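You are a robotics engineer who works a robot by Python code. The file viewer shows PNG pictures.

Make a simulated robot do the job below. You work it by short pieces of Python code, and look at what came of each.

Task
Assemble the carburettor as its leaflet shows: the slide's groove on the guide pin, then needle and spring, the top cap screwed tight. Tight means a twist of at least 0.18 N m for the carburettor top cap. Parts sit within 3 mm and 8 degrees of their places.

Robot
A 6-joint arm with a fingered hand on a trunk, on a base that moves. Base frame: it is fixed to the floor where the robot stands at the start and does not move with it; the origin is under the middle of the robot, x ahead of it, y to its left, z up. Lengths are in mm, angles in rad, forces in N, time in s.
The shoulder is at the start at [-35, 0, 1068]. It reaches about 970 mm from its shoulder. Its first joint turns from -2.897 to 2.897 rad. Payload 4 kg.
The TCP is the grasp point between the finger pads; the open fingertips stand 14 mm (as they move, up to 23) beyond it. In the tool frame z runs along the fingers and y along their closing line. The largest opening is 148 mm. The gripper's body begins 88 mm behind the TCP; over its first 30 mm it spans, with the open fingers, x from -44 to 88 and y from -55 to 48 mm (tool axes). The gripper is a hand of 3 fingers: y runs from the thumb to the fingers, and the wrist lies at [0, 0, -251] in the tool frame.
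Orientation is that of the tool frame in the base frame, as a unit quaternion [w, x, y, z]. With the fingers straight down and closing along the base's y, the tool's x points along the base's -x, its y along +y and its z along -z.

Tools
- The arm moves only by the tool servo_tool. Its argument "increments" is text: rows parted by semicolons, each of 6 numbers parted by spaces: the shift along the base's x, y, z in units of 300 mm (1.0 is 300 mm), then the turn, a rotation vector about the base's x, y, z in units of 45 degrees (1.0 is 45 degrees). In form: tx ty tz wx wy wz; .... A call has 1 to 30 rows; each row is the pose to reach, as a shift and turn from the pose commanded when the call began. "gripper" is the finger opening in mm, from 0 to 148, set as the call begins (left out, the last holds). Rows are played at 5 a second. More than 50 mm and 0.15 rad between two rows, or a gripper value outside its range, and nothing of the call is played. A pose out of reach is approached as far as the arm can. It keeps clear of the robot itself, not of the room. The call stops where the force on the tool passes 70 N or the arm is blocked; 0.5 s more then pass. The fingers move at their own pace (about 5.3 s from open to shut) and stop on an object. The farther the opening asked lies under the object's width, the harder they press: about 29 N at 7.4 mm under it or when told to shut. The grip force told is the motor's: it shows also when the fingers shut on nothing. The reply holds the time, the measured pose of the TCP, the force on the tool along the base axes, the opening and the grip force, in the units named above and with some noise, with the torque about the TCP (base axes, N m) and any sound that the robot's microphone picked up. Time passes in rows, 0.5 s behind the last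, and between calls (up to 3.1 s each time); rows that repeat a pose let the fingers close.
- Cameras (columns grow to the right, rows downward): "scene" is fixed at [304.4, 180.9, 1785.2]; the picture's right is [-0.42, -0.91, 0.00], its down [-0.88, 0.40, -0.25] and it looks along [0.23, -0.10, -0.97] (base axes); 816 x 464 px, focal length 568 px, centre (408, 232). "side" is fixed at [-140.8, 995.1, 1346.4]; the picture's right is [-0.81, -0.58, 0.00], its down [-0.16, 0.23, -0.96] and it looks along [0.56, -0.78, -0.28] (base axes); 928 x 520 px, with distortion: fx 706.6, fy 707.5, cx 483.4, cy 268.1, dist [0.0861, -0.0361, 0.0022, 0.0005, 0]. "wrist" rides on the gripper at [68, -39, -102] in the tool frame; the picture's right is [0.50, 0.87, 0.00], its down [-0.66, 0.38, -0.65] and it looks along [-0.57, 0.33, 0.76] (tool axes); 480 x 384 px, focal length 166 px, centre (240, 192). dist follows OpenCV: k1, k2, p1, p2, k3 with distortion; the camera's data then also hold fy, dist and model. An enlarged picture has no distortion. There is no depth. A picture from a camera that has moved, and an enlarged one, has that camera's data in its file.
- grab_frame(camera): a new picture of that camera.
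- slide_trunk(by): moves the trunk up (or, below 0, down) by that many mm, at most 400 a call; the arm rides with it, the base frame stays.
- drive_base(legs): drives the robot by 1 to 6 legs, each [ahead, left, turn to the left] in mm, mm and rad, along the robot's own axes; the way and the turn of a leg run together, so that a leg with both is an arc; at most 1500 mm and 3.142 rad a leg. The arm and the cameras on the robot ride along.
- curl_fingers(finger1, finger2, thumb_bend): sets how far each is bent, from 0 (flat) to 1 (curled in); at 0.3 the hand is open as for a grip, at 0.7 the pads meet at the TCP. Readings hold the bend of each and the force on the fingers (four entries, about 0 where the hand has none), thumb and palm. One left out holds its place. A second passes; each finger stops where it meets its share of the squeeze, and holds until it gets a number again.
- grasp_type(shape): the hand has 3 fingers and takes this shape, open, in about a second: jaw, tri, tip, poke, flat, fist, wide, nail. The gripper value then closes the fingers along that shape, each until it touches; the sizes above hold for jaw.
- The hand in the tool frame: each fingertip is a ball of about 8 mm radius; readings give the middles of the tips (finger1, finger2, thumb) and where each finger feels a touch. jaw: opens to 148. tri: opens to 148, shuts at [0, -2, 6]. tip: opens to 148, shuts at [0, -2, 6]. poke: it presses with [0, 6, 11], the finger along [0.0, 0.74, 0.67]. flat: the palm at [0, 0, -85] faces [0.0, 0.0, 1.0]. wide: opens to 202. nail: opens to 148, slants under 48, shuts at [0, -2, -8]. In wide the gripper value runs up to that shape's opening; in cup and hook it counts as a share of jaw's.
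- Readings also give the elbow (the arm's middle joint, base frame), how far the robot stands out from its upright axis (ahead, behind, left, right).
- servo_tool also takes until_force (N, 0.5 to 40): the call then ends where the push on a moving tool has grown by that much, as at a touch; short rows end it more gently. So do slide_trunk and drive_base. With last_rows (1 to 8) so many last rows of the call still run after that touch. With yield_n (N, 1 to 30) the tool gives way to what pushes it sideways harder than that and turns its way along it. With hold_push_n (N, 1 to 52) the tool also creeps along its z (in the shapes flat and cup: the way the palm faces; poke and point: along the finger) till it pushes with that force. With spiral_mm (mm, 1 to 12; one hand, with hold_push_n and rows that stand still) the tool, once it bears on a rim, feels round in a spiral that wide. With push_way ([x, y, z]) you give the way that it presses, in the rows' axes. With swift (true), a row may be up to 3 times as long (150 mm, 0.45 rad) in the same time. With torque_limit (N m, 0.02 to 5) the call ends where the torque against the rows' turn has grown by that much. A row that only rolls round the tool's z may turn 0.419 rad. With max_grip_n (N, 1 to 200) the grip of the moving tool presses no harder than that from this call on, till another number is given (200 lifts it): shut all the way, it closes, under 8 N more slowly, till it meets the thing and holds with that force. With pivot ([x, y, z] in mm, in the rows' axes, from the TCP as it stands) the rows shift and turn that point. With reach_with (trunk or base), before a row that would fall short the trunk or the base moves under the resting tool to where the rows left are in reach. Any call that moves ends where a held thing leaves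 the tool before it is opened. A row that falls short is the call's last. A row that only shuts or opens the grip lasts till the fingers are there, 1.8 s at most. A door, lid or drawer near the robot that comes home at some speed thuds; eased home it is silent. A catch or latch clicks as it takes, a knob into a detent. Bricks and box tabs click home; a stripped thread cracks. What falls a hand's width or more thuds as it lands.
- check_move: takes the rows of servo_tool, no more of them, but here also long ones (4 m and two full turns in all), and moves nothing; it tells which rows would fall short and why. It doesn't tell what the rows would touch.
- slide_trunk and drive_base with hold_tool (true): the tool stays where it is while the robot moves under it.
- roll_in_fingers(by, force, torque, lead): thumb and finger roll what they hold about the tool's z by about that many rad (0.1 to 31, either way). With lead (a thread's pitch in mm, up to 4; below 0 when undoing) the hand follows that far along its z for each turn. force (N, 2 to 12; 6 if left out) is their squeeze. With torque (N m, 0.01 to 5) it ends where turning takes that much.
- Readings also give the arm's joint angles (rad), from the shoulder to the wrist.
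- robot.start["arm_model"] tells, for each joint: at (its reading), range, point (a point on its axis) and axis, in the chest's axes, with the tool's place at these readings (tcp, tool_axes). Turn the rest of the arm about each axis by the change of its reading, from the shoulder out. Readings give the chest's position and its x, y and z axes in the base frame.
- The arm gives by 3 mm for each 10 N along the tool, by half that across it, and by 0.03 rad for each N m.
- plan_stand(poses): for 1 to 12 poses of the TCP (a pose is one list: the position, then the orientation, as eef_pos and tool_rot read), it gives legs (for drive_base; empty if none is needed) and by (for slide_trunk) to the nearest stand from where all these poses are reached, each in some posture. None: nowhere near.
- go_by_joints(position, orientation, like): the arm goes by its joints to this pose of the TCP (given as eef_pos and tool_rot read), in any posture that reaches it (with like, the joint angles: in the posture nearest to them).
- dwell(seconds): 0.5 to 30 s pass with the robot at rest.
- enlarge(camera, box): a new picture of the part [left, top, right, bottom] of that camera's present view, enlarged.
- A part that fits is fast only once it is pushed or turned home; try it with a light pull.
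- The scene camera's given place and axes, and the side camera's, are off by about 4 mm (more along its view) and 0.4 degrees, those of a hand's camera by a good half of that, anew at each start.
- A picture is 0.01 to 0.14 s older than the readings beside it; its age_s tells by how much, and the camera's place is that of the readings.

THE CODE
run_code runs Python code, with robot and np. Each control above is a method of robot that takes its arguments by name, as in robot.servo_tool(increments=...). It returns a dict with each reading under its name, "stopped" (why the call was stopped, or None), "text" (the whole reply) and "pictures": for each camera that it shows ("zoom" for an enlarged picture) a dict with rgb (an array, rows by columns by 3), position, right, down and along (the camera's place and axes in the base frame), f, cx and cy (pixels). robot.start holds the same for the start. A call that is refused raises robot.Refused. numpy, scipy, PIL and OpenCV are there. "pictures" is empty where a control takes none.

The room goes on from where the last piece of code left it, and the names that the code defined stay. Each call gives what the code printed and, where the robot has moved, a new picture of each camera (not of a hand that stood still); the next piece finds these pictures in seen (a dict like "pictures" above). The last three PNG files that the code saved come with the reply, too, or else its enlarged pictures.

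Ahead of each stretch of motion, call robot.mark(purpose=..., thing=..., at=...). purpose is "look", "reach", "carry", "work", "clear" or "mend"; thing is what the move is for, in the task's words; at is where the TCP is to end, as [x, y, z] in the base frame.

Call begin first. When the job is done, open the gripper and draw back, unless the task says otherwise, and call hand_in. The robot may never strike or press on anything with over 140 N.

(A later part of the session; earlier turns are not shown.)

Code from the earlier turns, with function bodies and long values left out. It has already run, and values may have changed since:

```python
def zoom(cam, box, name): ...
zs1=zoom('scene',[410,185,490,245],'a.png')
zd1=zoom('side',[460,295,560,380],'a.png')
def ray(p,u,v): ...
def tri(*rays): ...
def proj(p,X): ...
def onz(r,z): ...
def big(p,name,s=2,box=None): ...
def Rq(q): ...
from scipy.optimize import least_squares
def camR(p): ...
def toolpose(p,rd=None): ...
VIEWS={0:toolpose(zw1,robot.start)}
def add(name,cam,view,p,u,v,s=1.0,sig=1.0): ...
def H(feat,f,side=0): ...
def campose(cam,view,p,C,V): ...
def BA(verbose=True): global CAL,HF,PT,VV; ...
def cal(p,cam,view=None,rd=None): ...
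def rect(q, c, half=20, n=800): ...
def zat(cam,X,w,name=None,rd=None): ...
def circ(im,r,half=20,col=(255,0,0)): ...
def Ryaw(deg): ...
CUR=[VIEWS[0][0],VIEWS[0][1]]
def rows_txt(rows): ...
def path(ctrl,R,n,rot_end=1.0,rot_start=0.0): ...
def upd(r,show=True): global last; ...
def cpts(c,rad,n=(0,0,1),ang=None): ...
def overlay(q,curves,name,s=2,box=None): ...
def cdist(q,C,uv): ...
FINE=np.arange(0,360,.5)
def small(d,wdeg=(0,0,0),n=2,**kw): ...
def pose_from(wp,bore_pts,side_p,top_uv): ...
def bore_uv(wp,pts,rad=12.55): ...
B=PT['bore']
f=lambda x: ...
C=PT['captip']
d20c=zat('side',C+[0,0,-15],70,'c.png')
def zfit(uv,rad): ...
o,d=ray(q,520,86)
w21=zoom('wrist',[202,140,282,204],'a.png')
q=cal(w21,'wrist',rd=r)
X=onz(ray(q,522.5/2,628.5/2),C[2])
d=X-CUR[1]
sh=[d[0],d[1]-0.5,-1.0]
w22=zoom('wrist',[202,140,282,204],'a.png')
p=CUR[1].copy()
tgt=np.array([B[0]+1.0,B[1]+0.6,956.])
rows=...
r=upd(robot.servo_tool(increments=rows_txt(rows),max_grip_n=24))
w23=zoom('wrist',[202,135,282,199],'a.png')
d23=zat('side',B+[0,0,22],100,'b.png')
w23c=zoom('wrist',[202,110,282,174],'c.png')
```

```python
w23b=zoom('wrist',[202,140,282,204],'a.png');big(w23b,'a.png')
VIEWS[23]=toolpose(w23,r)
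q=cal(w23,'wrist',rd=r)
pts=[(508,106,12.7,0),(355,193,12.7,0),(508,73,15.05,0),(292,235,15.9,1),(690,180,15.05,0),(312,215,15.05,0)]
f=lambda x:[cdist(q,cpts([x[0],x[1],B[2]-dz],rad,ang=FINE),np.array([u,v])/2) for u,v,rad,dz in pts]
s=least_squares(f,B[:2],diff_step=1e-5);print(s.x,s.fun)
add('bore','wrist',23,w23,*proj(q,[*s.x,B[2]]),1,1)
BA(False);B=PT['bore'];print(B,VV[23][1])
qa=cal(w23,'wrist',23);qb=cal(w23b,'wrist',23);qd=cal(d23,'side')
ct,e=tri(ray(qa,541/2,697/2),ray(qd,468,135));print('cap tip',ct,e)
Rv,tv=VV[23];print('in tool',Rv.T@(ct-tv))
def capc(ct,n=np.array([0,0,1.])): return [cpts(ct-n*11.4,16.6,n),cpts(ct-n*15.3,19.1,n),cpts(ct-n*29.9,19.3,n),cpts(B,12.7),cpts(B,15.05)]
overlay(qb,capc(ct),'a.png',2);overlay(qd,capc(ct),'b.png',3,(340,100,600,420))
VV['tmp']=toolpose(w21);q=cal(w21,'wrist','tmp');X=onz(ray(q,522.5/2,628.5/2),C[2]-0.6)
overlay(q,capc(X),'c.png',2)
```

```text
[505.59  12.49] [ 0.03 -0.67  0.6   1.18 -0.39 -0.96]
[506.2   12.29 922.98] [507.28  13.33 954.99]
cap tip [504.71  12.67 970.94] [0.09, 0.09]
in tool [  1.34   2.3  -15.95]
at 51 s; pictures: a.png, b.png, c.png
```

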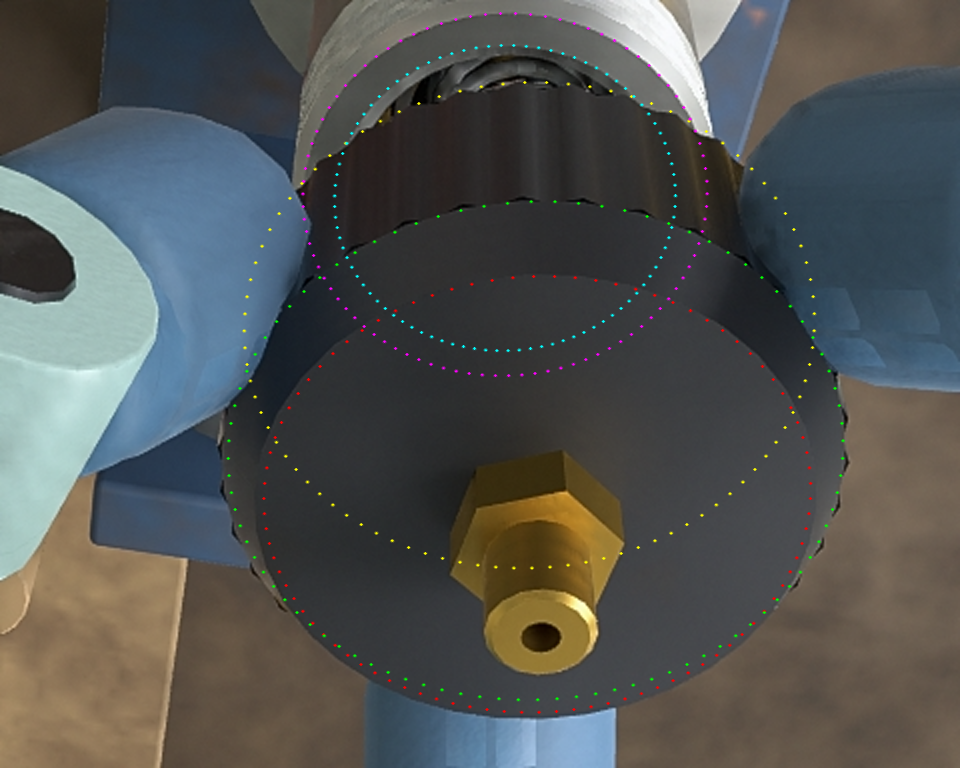

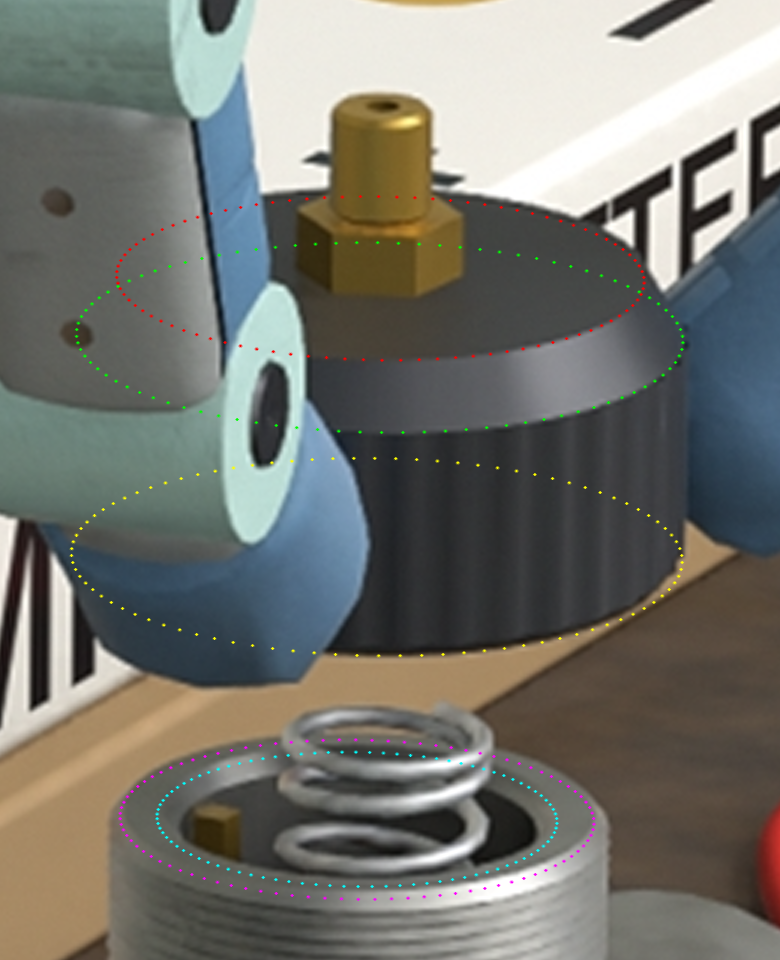

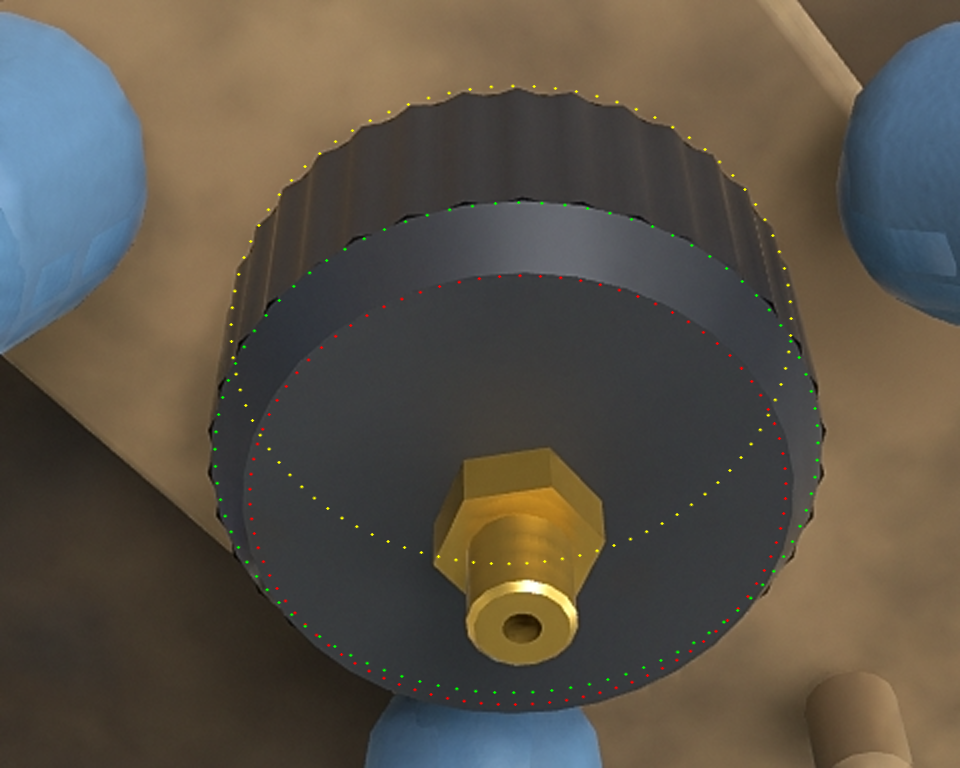

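```python
top_t=Rv.T@(ct-tv)
rows=[([1.4*min(1,k/2),-0.4*min(1,k/2),-15*k/3],[0,0,0]) for k in range(1,4)]
r=upd(robot.servo_tool(increments=rows_txt(rows)))
w24=zoom('wrist',[202,135,282,199],'a.png');big(w24,'a.png')
d24=zat('side',B+[0,0,22],100,'b.png')
print(d24['cx'],d24['cy'])
```

```text
time: 51.6
eef_pos: [508.4, 13.5, 941.2]
tool_rot: [-0.001, -0.614, 0.789, -0.002]
force: [-0.5, -0.4, -0.2]
wrist_torque: [-0.03, 0.0, 0.01]
grip_width: 34.9
grip_force: 16.6
bend: [0.61, 0.62, 0.61]
finger forces: [15.2, 15.3, 0.0, 0.0, 13.3, 0.0]
fingertips: [[22.6, 13.4, 5.1], [-19.1, 12.3, 5.3], [-0.5, -22.3, 5.0]]
touch: [[17.6, 10.0, 4.9], [-15.8, 10.0, 5.1], [0.1, -17.2, 5.3]]
joint angles: [-0.028, 0.415, 0.0, 1.593, -0.012, 0.96, -2.859]
joints allow a turn about the tool's z of: [5.76, 0.0]
cam pose [508.07  13.83 939.51] [75.9  -0.06 -0.28] | read [75.78 -0.05 -0.25]
236.1 19.8
at 52 s; pictures: scene, wrist, side, a.png, b.png
```

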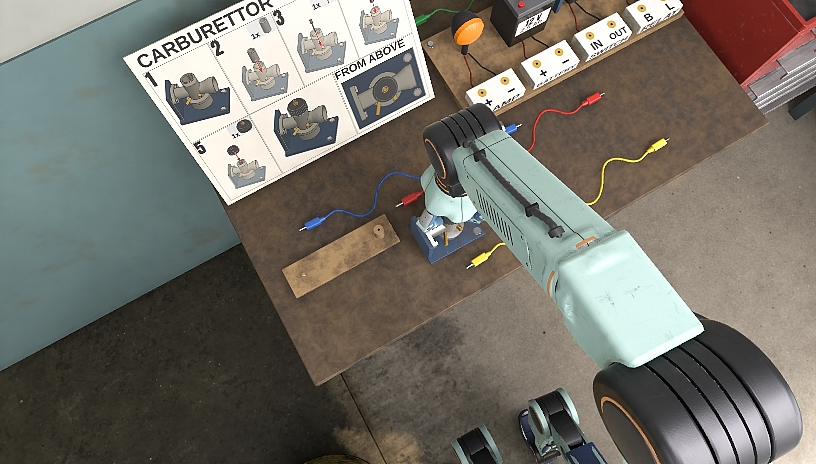

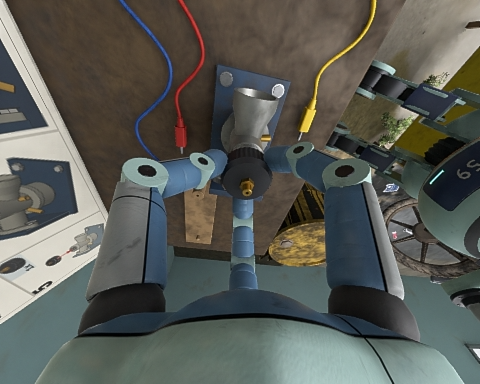

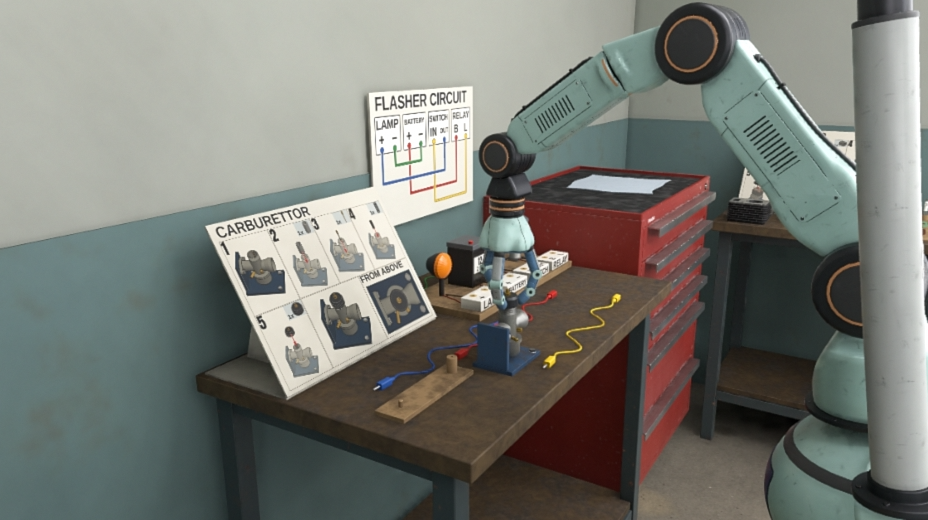

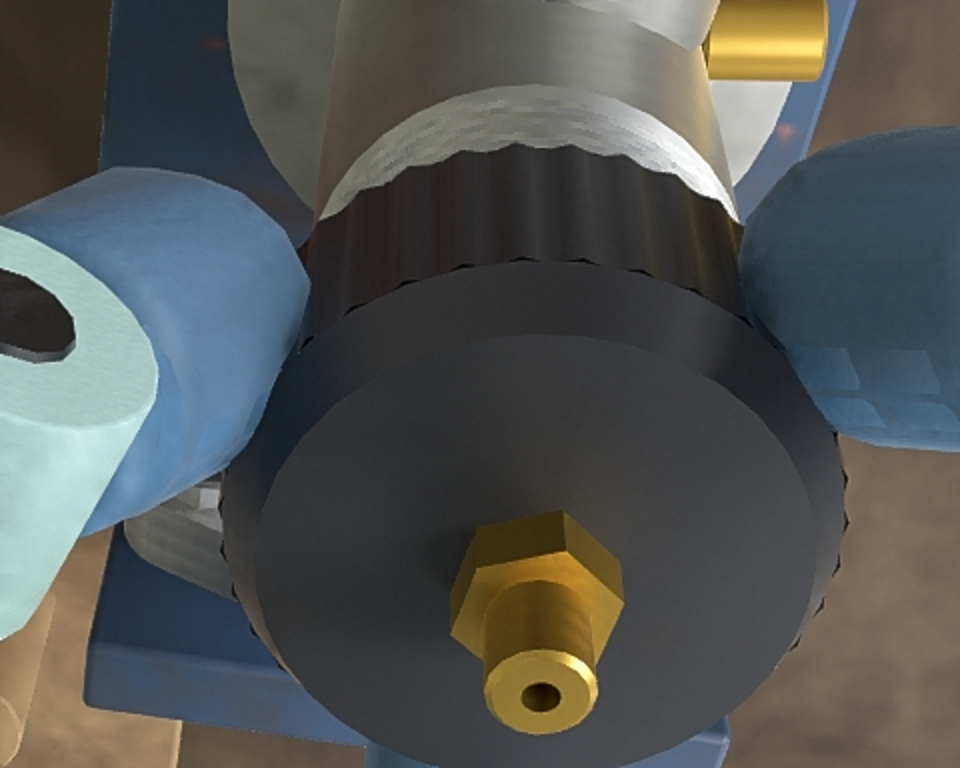

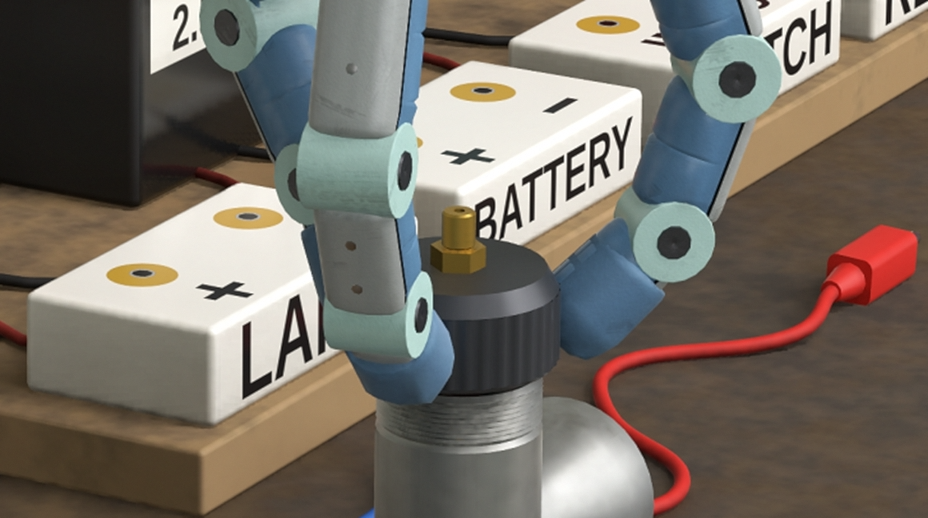

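```python
rows=[([-0.2,-0.4,-1.6*k],[0,0,0]) for k in range(1,11)]
r=upd(robot.servo_tool(increments=rows_txt(rows),until_force=5))
w25=zoom('wrist',[202,135,282,199],'a.png');big(w25,'a.png')
d25=zat('side',B+[0,0,22],100,'b.png')
```

```text
time: 53.7
eef_pos: [507.6, 12.6, 931.9]
tool_rot: [-0.001, -0.614, 0.789, -0.002]
force: [1.3, 1.9, 0.4]
wrist_torque: [0.01, 0.02, 0.0]
grip_width: 34.9
grip_force: 24.5
bend: [0.61, 0.62, 0.61]
finger forces: [20.8, 22.9, 0.0, 0.1, 20.2, 0.0]
fingertips: [[22.2, 13.0, 4.8], [-19.1, 12.3, 5.3], [-0.5, -22.3, 5.0]]
touch: [[18.2, 10.5, 5.2], [-16.0, 9.5, 5.2], [-0.7, -17.3, 4.5]]
joint angles: [-0.026, 0.426, 0.0, 1.604, -0.01, 0.939, -2.862]
joints allow a turn about the tool's z of: [5.76, 0.0]
stopped in row 8: the force on the tool changed by as much as was asked; the commanded pose now lies on the row's line, as far along as the tool got
cam pose [507.76  13.24 930.71] [75.87 -0.14 -0.33] | read [75.78 -0.05 -0.25]
at 54 s; pictures: scene, wrist, side, a.png, b.png
```

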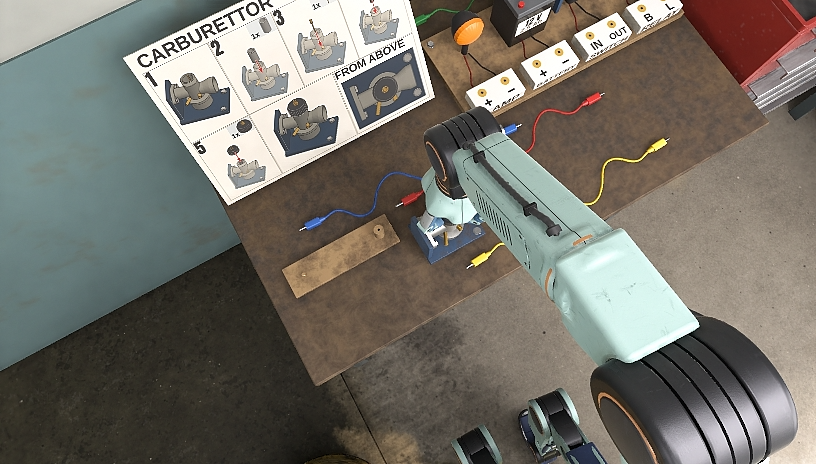

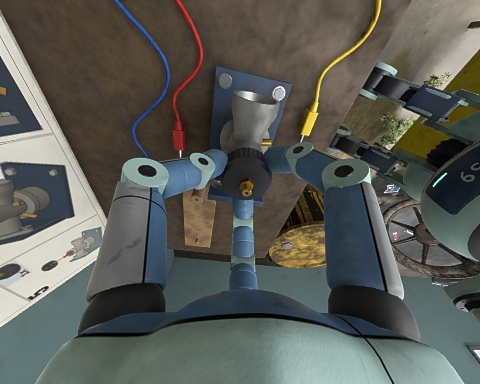

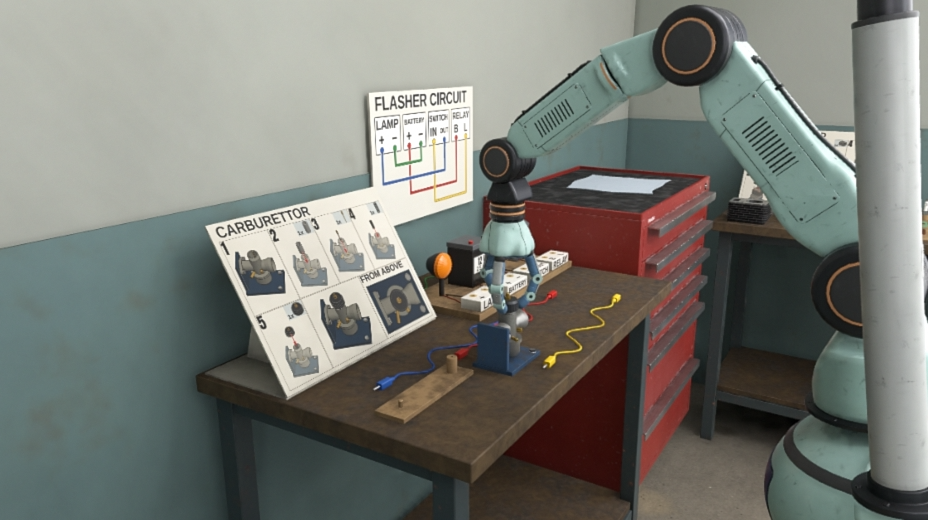

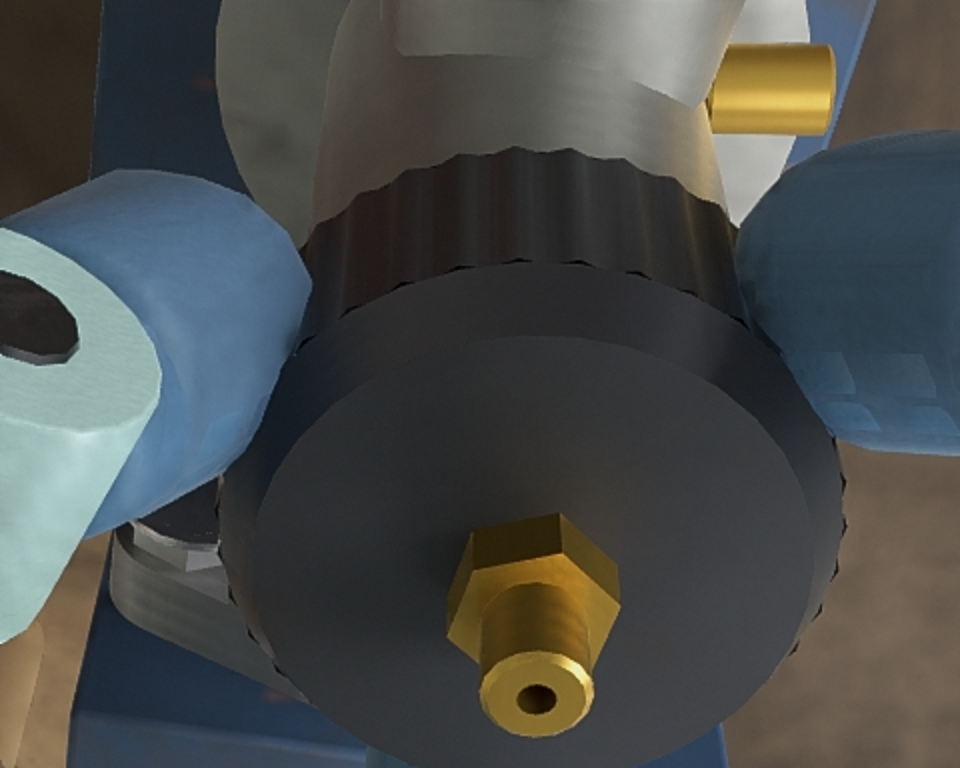

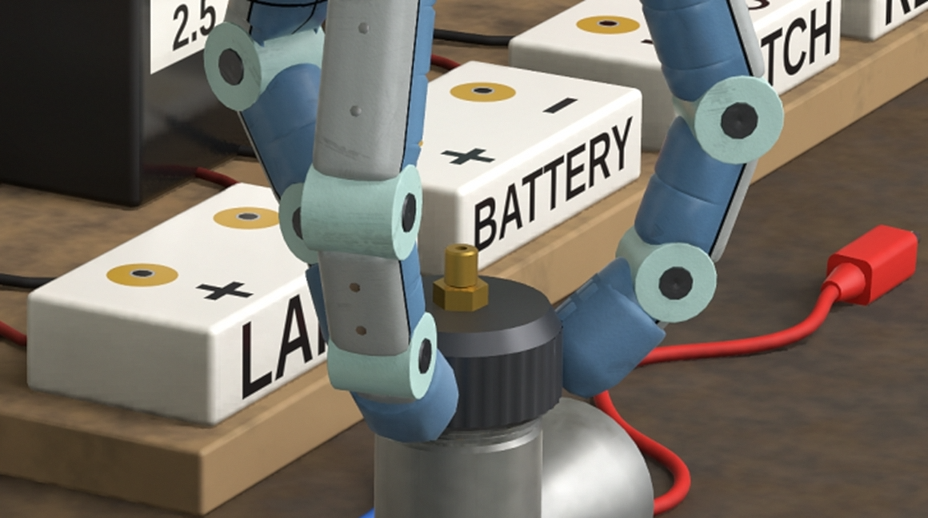

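```python
def turn(n,step,lim,sh=(0,0),**kw):
    pv=CUR[0]@np.array([top_t[0],top_t[1],0])
    rows=[([sh[0]*min(1,k/3),sh[1]*min(1,k/3),0],[0,0,-step*k]) for k in range(1,n+1)]
    return upd(robot.servo_tool(increments=rows_txt(rows),pivot=[float(v) for v in pv],torque_limit=lim,**kw))
top_t=np.array([1.2,2.1,-16])
robot.mark(purpose='work',thing='top cap',at=[float(B[0]),float(B[1]),929.])
r=turn(26,0.14,0.15,(0.2,0.3),hold_push_n=4,max_grip_n=14)
w26=zoom('wrist',[202,135,282,199],'a.png');big(w26,'a.png')
d26=zat('side',B+[0,0,22],100,'b.png')
```

```text
time: 59.4
eef_pos: [502.4, 11.7, 931.2]
tool_rot: [-0.001, 0.916, 0.402, 0.005]
force: [1.4, 3.0, 3.9]
wrist_torque: [0.06, -0.05, 0.01]
grip_width: 34.8
grip_force: 14.1
bend: [0.6, 0.62, 0.62]
finger forces: [14.4, 12.9, 0.0, 0.1, 11.8, 0.0]
fingertips: [[22.9, 12.9, 6.4], [-19.8, 13.6, 3.9], [-0.5, -22.3, 5.0]]
touch: [[19.3, 11.3, 6.1], [-15.8, 9.9, 3.7], [0.1, -16.1, 4.5]]
joint angles: [-0.021, 0.41, 0.0, 1.632, 0.002, 0.918, 0.763]
joints allow a turn about the tool's z of: [2.094, -3.665]
cam pose [502.3   11.21 931.67] [-132.51   -0.53    0.2 ] | read [-132.61   -0.48    0.34]
at 59 s; pictures: scene, wrist, side, a.png, b.png
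```

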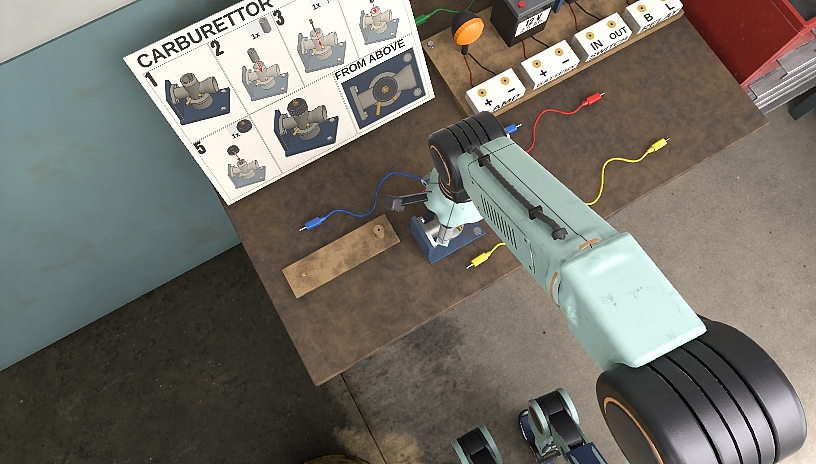

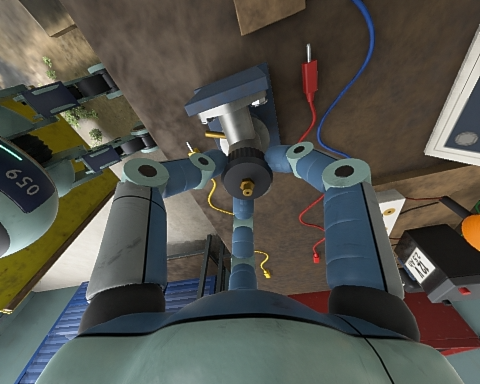

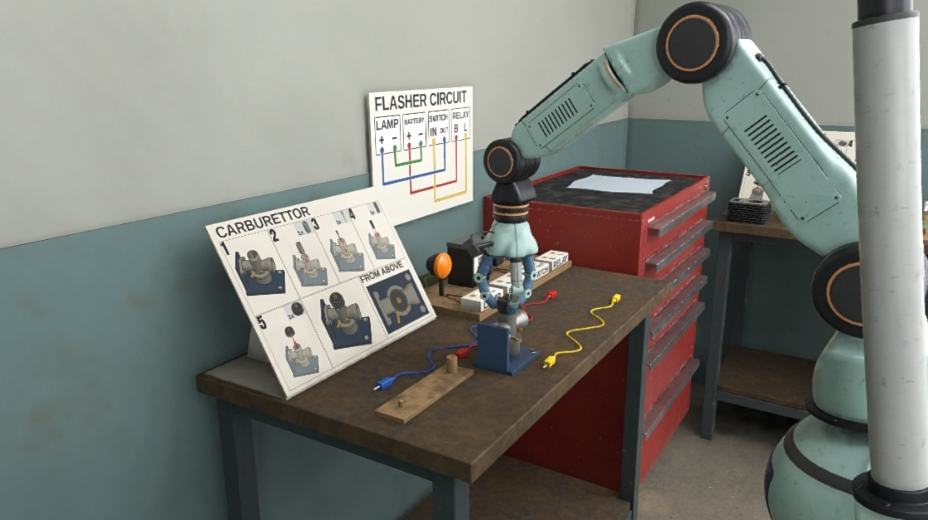

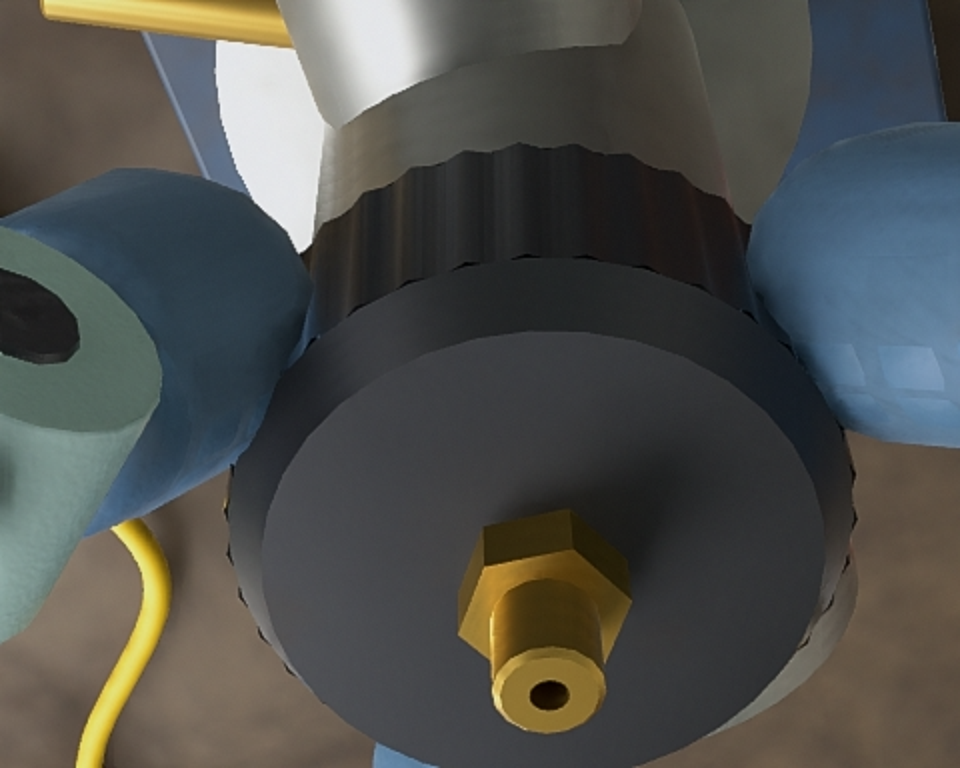

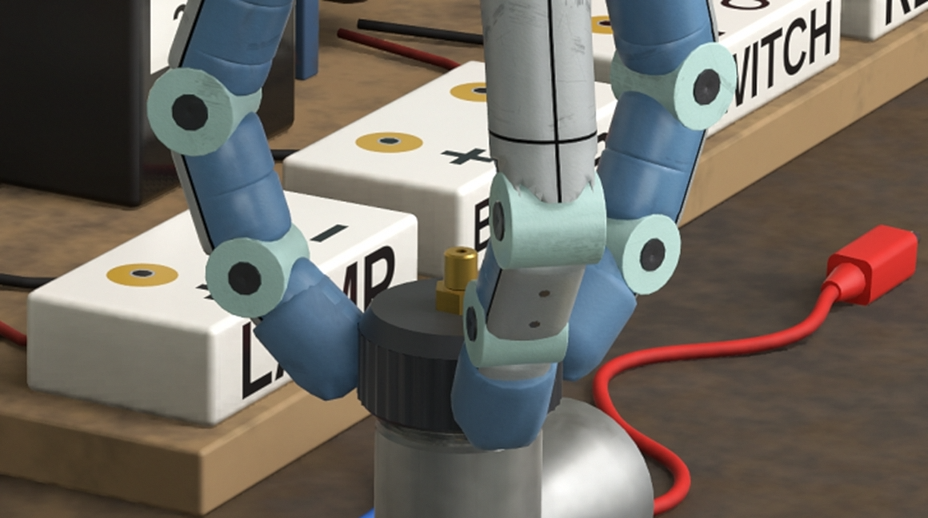

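```python
top_t=np.array([1.5,2.5,-16])
r=turn(21,0.1,0.2,(0.2,0.5),hold_push_n=4)
w27=zoom('wrist',[202,135,282,199],'a.png');big(w27,'a.png')
d27=zat('side',B+[0,0,22],100,'b.png')
```

```text
time: 64.0
eef_pos: [508.8, 14.4, 931.0]
tool_rot: [0.0, 0.803, -0.596, 0.002]
force: [0.0, -0.3, 5.4]
wrist_torque: [-0.04, 0.0, 0.03]
grip_width: 35.6
grip_force: 14.1
bend: [0.61, 0.62, 0.61]
finger forces: [14.5, 13.7, 0.0, 0.0, 11.3, 0.0]
fingertips: [[23.6, 12.6, 5.0], [-20.0, 12.3, 3.8], [-0.5, -22.3, 5.0]]
touch: [[18.1, 9.9, 4.4], [-16.1, 11.0, 3.7], [-0.4, -16.6, 4.7]]
joint angles: [-0.028, 0.426, 0.0, 1.606, -0.01, 0.934, 2.882]
joints allow a turn about the tool's z of: [0.0, -5.76]
cam pose [507.05  14.05 929.7 ] [106.81  -0.2   -0.21] | read [106.83  -0.18  -0.14]
at 64 s; pictures: scene, wrist, side, a.png, b.png
```

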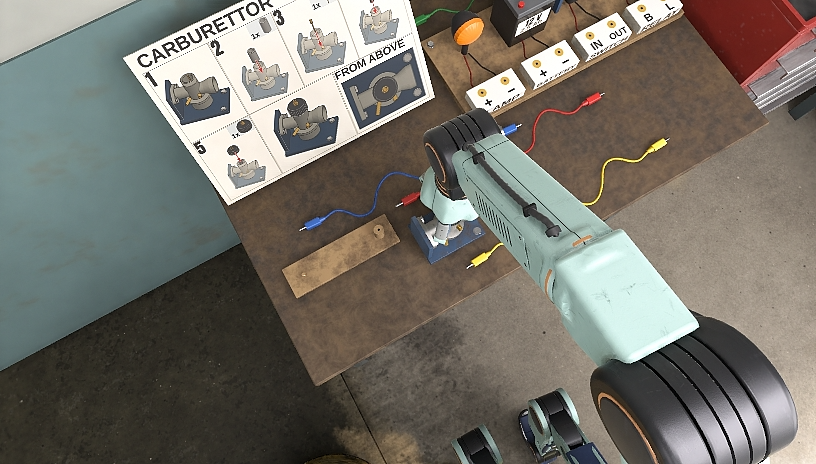

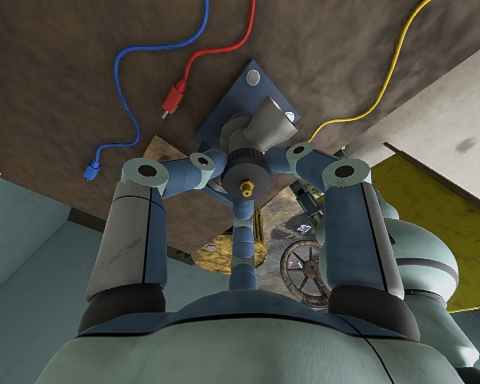

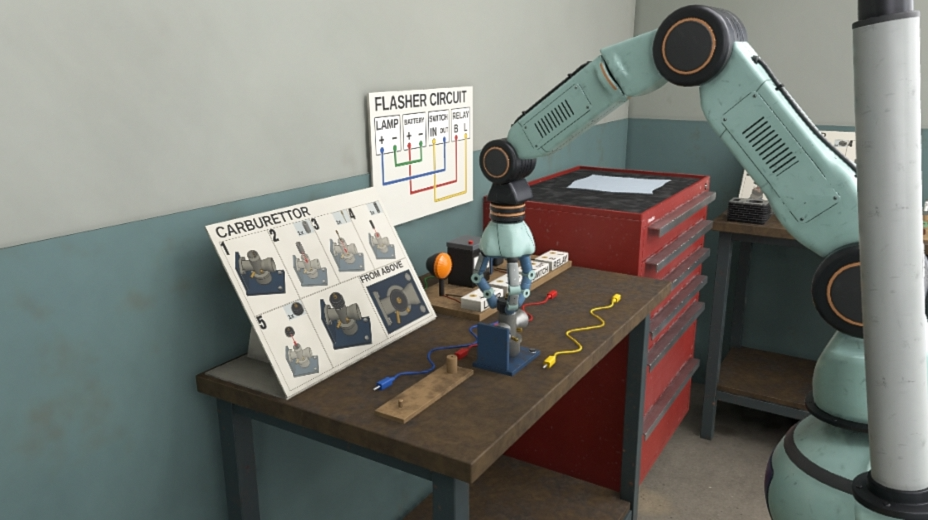

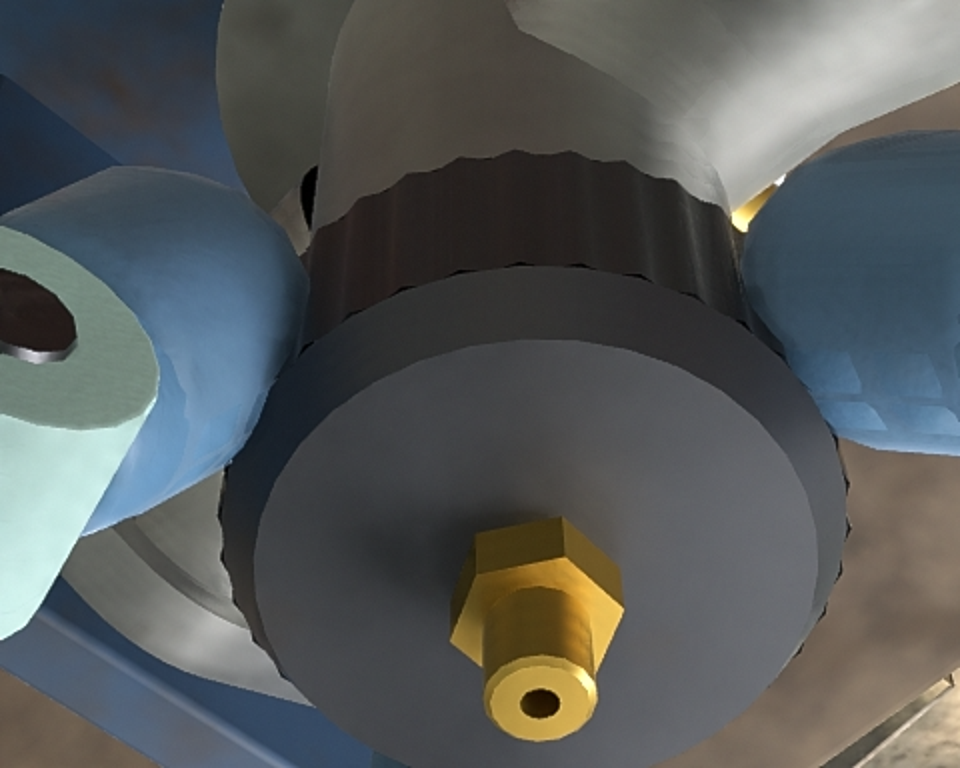

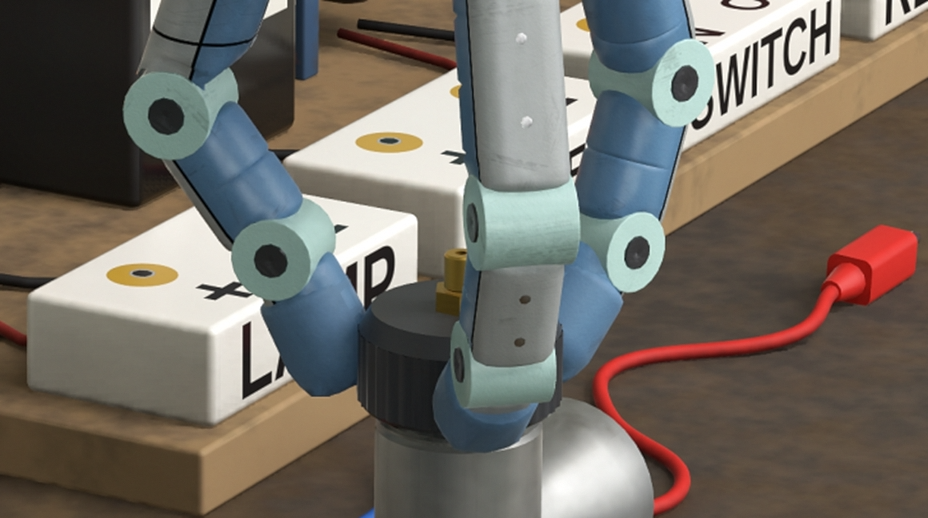

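```python
pv=CUR[0]@np.array([1.3,2.3,0]);print(pv)
sh=np.array([pv[0],pv[1],0.3])
rows=[(sh*0,[0,0,0]),(sh*0.3,[0,0,0]),(sh,[0,0,0])]
angs=np.cumsum([0.2]+[0.41]*13+[0.17])
rows+=[(sh,[0,0,a]) for a in angs]
print(robot.check_move(increments=rows_txt(rows))['text'])
robot.mark(purpose='work',thing='top cap',at=[float(B[0]),float(B[1]),929.])
r=upd(robot.servo_tool(increments=rows_txt(rows),gripper=52))
w28=zoom('wrist',[202,135,282,199],'a.png');big(w28,'a.png')
d28=zat('side',B+[0,0,22],100,'b.png')
```

```text
[-1.83 -1.91  0.  ]
every row is in reach
fingertips at the last pose, as now bent (base frame): [[487.0, -7.0, 925.0], [501.0, 34.0, 926.0], [527.0, 6.0, 925.0]]
time: 69.2
eef_pos: [506.3, 10.5, 929.8]
tool_rot: [-0.002, -0.599, 0.801, 0.002]
force: [-1.4, 0.3, -0.3]
wrist_torque: [0.01, 0.01, -0.03]
grip_width: 54.1
grip_force: 0.1
bend: [0.56, 0.56, 0.55]
finger forces: [0.0, 0.1, 0.0, 0.0, 0.0, 0.0]
fingertips: [[30.6, 17.2, 5.3], [-29.1, 17.1, 6.0], [-0.3, -33.3, 6.0]]
joint angles: [-0.023, 0.428, 0.0, 1.607, -0.005, 0.941, -2.829]
joints allow a turn about the tool's z of: [5.76, -0.175]
cam pose [505.71  11.1  930.07] [73.65  0.31 -0.17] | read [73.58  0.32  0.05]
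at 69 s; pictures: scene, wrist, side, a.png, b.png
```

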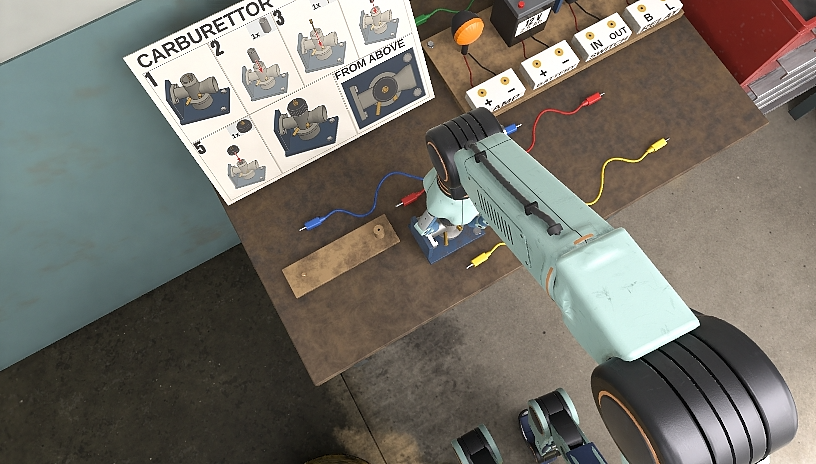

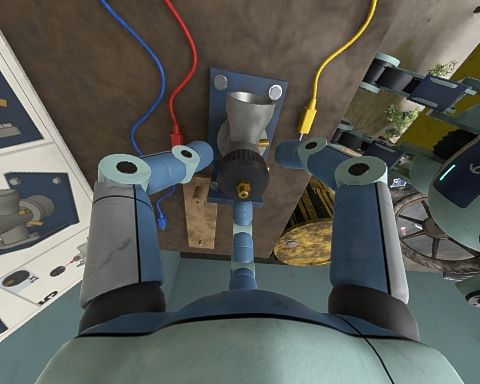

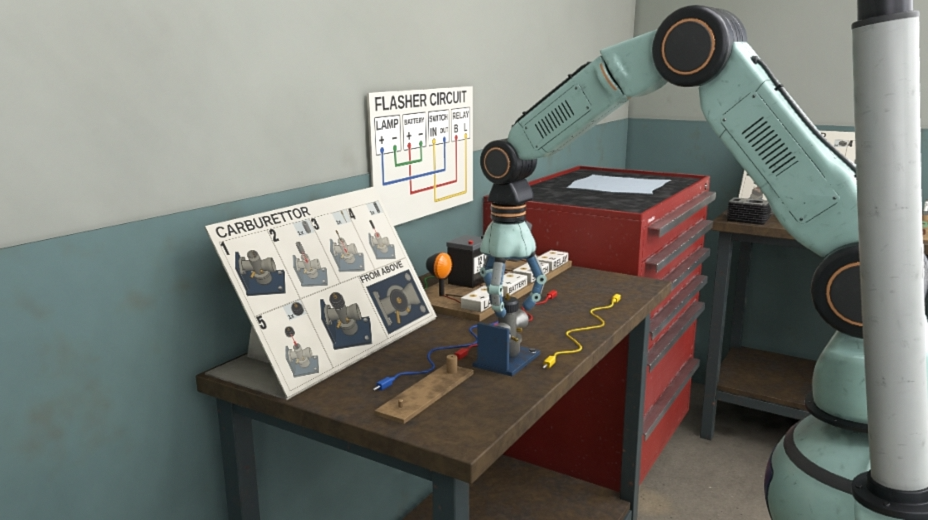

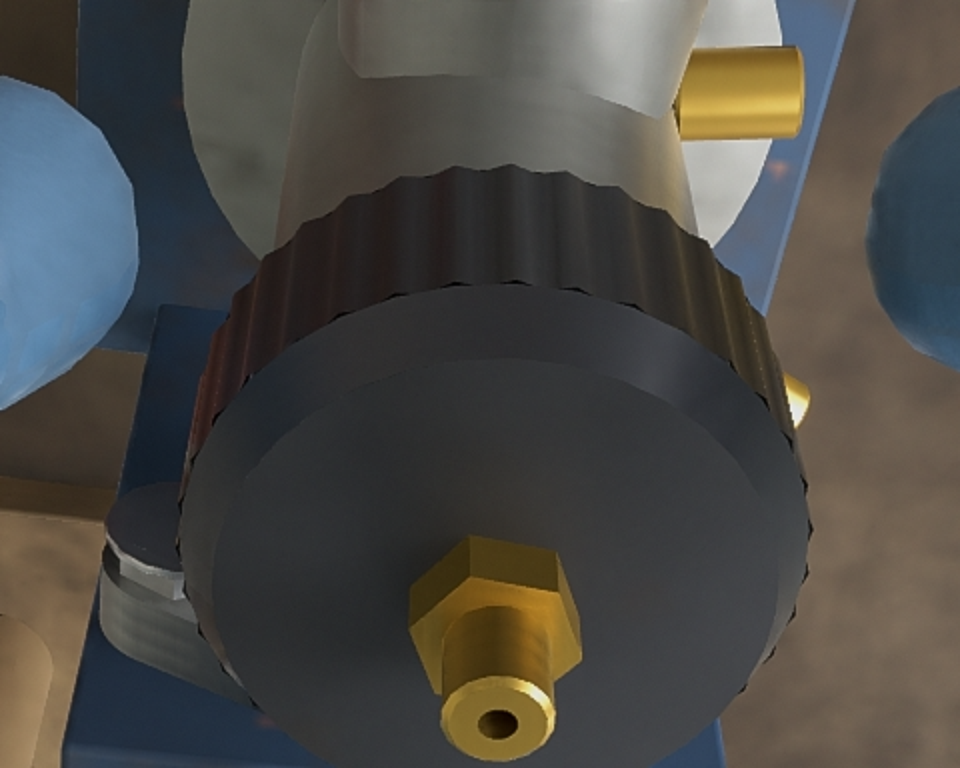

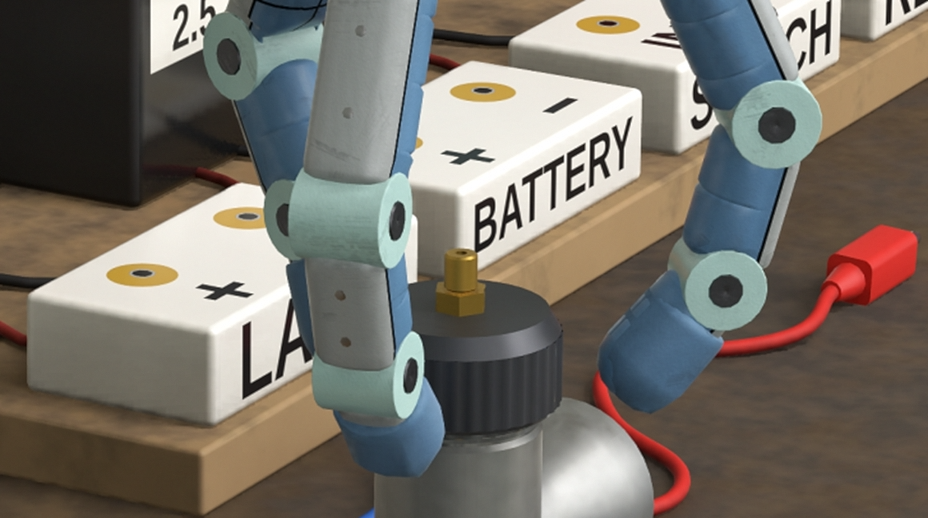

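```python
r=upd(robot.servo_tool(increments=rows_txt([([0,1.0,0],[0,0,0])]*4),gripper=0,max_grip_n=14))
w29=zoom('wrist',[202,135,282,199],'c.png');big(w29,'c.png')
top_t=np.array([0,0,-16.])
if min(r['finger forces'][0],r['finger forces'][1],r['finger forces'][4])>2:
    r=turn(30,0.12,0.15,hold_push_n=3)
w30=zoom('wrist',[202,135,282,199],'a.png');big(w30,'a.png')
d30=zat('side',B+[0,0,22],100,'b.png')
```

```text
time: 70.5
eef_pos: [506.5, 12.7, 930.0]
tool_rot: [-0.002, -0.598, 0.801, 0.002]
force: [-0.2, 0.7, 0.0]
mean force: [0.0, 0.22, 0.39]
wrist_torque: [0.03, 0.03, -0.03]
grip_width: 36.1
grip_force: 13.8
bend: [0.61, 0.61, 0.6]
finger forces: [4.0, 4.5, 0.0, 0.0, 4.1, 0.0]
fingertips: [[21.2, 11.9, 5.6], [-21.4, 12.2, 7.1], [0.3, -25.6, 5.6]]
touch: [[16.2, 9.1, 6.3], [-15.9, 9.9, 6.3], [0.7, -19.7, 5.7]]
joint angles: [-0.024, 0.426, 0.0, 1.611, -0.005, 0.939, -2.827]
joints allow a turn about the tool's z of: [5.76, -0.175]
cam pose [504.04  11.91 929.62] [73.58  0.35 -0.07] | read [73.49  0.32  0.05]
time: 76.9
eef_pos: [506.4, 12.8, 927.7]
tool_rot: [-0.001, 0.916, 0.4, 0.005]
force: [3.4, -1.9, 2.8]
wrist_torque: [-0.02, -0.02, 0.03]
grip_width: 36.4
grip_force: 14.6
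bend: [0.62, 0.62, 0.6]
finger forces: [12.8, 12.1, 0.1, 0.0, 10.7, 0.1]
fingertips: [[20.4, 12.0, 5.1], [-20.5, 13.3, 4.9], [0.1, -24.2, 4.3]]
touch: [[15.8, 10.3, 4.9], [-16.2, 10.6, 5.4], [-0.3, -19.0, 5.1]]
joint angles: [-0.021, 0.421, 0.0, 1.625, 0.002, 0.915, 0.766]
joints allow a turn about the tool's z of: [2.094, -3.665]
cam pose [506.45  12.78 926.94] [-132.77   -0.59    0.37] | read [-132.82   -0.48    0.33]
at 77 s; pictures: scene, wrist, side, c.png, a.png, b.png
```

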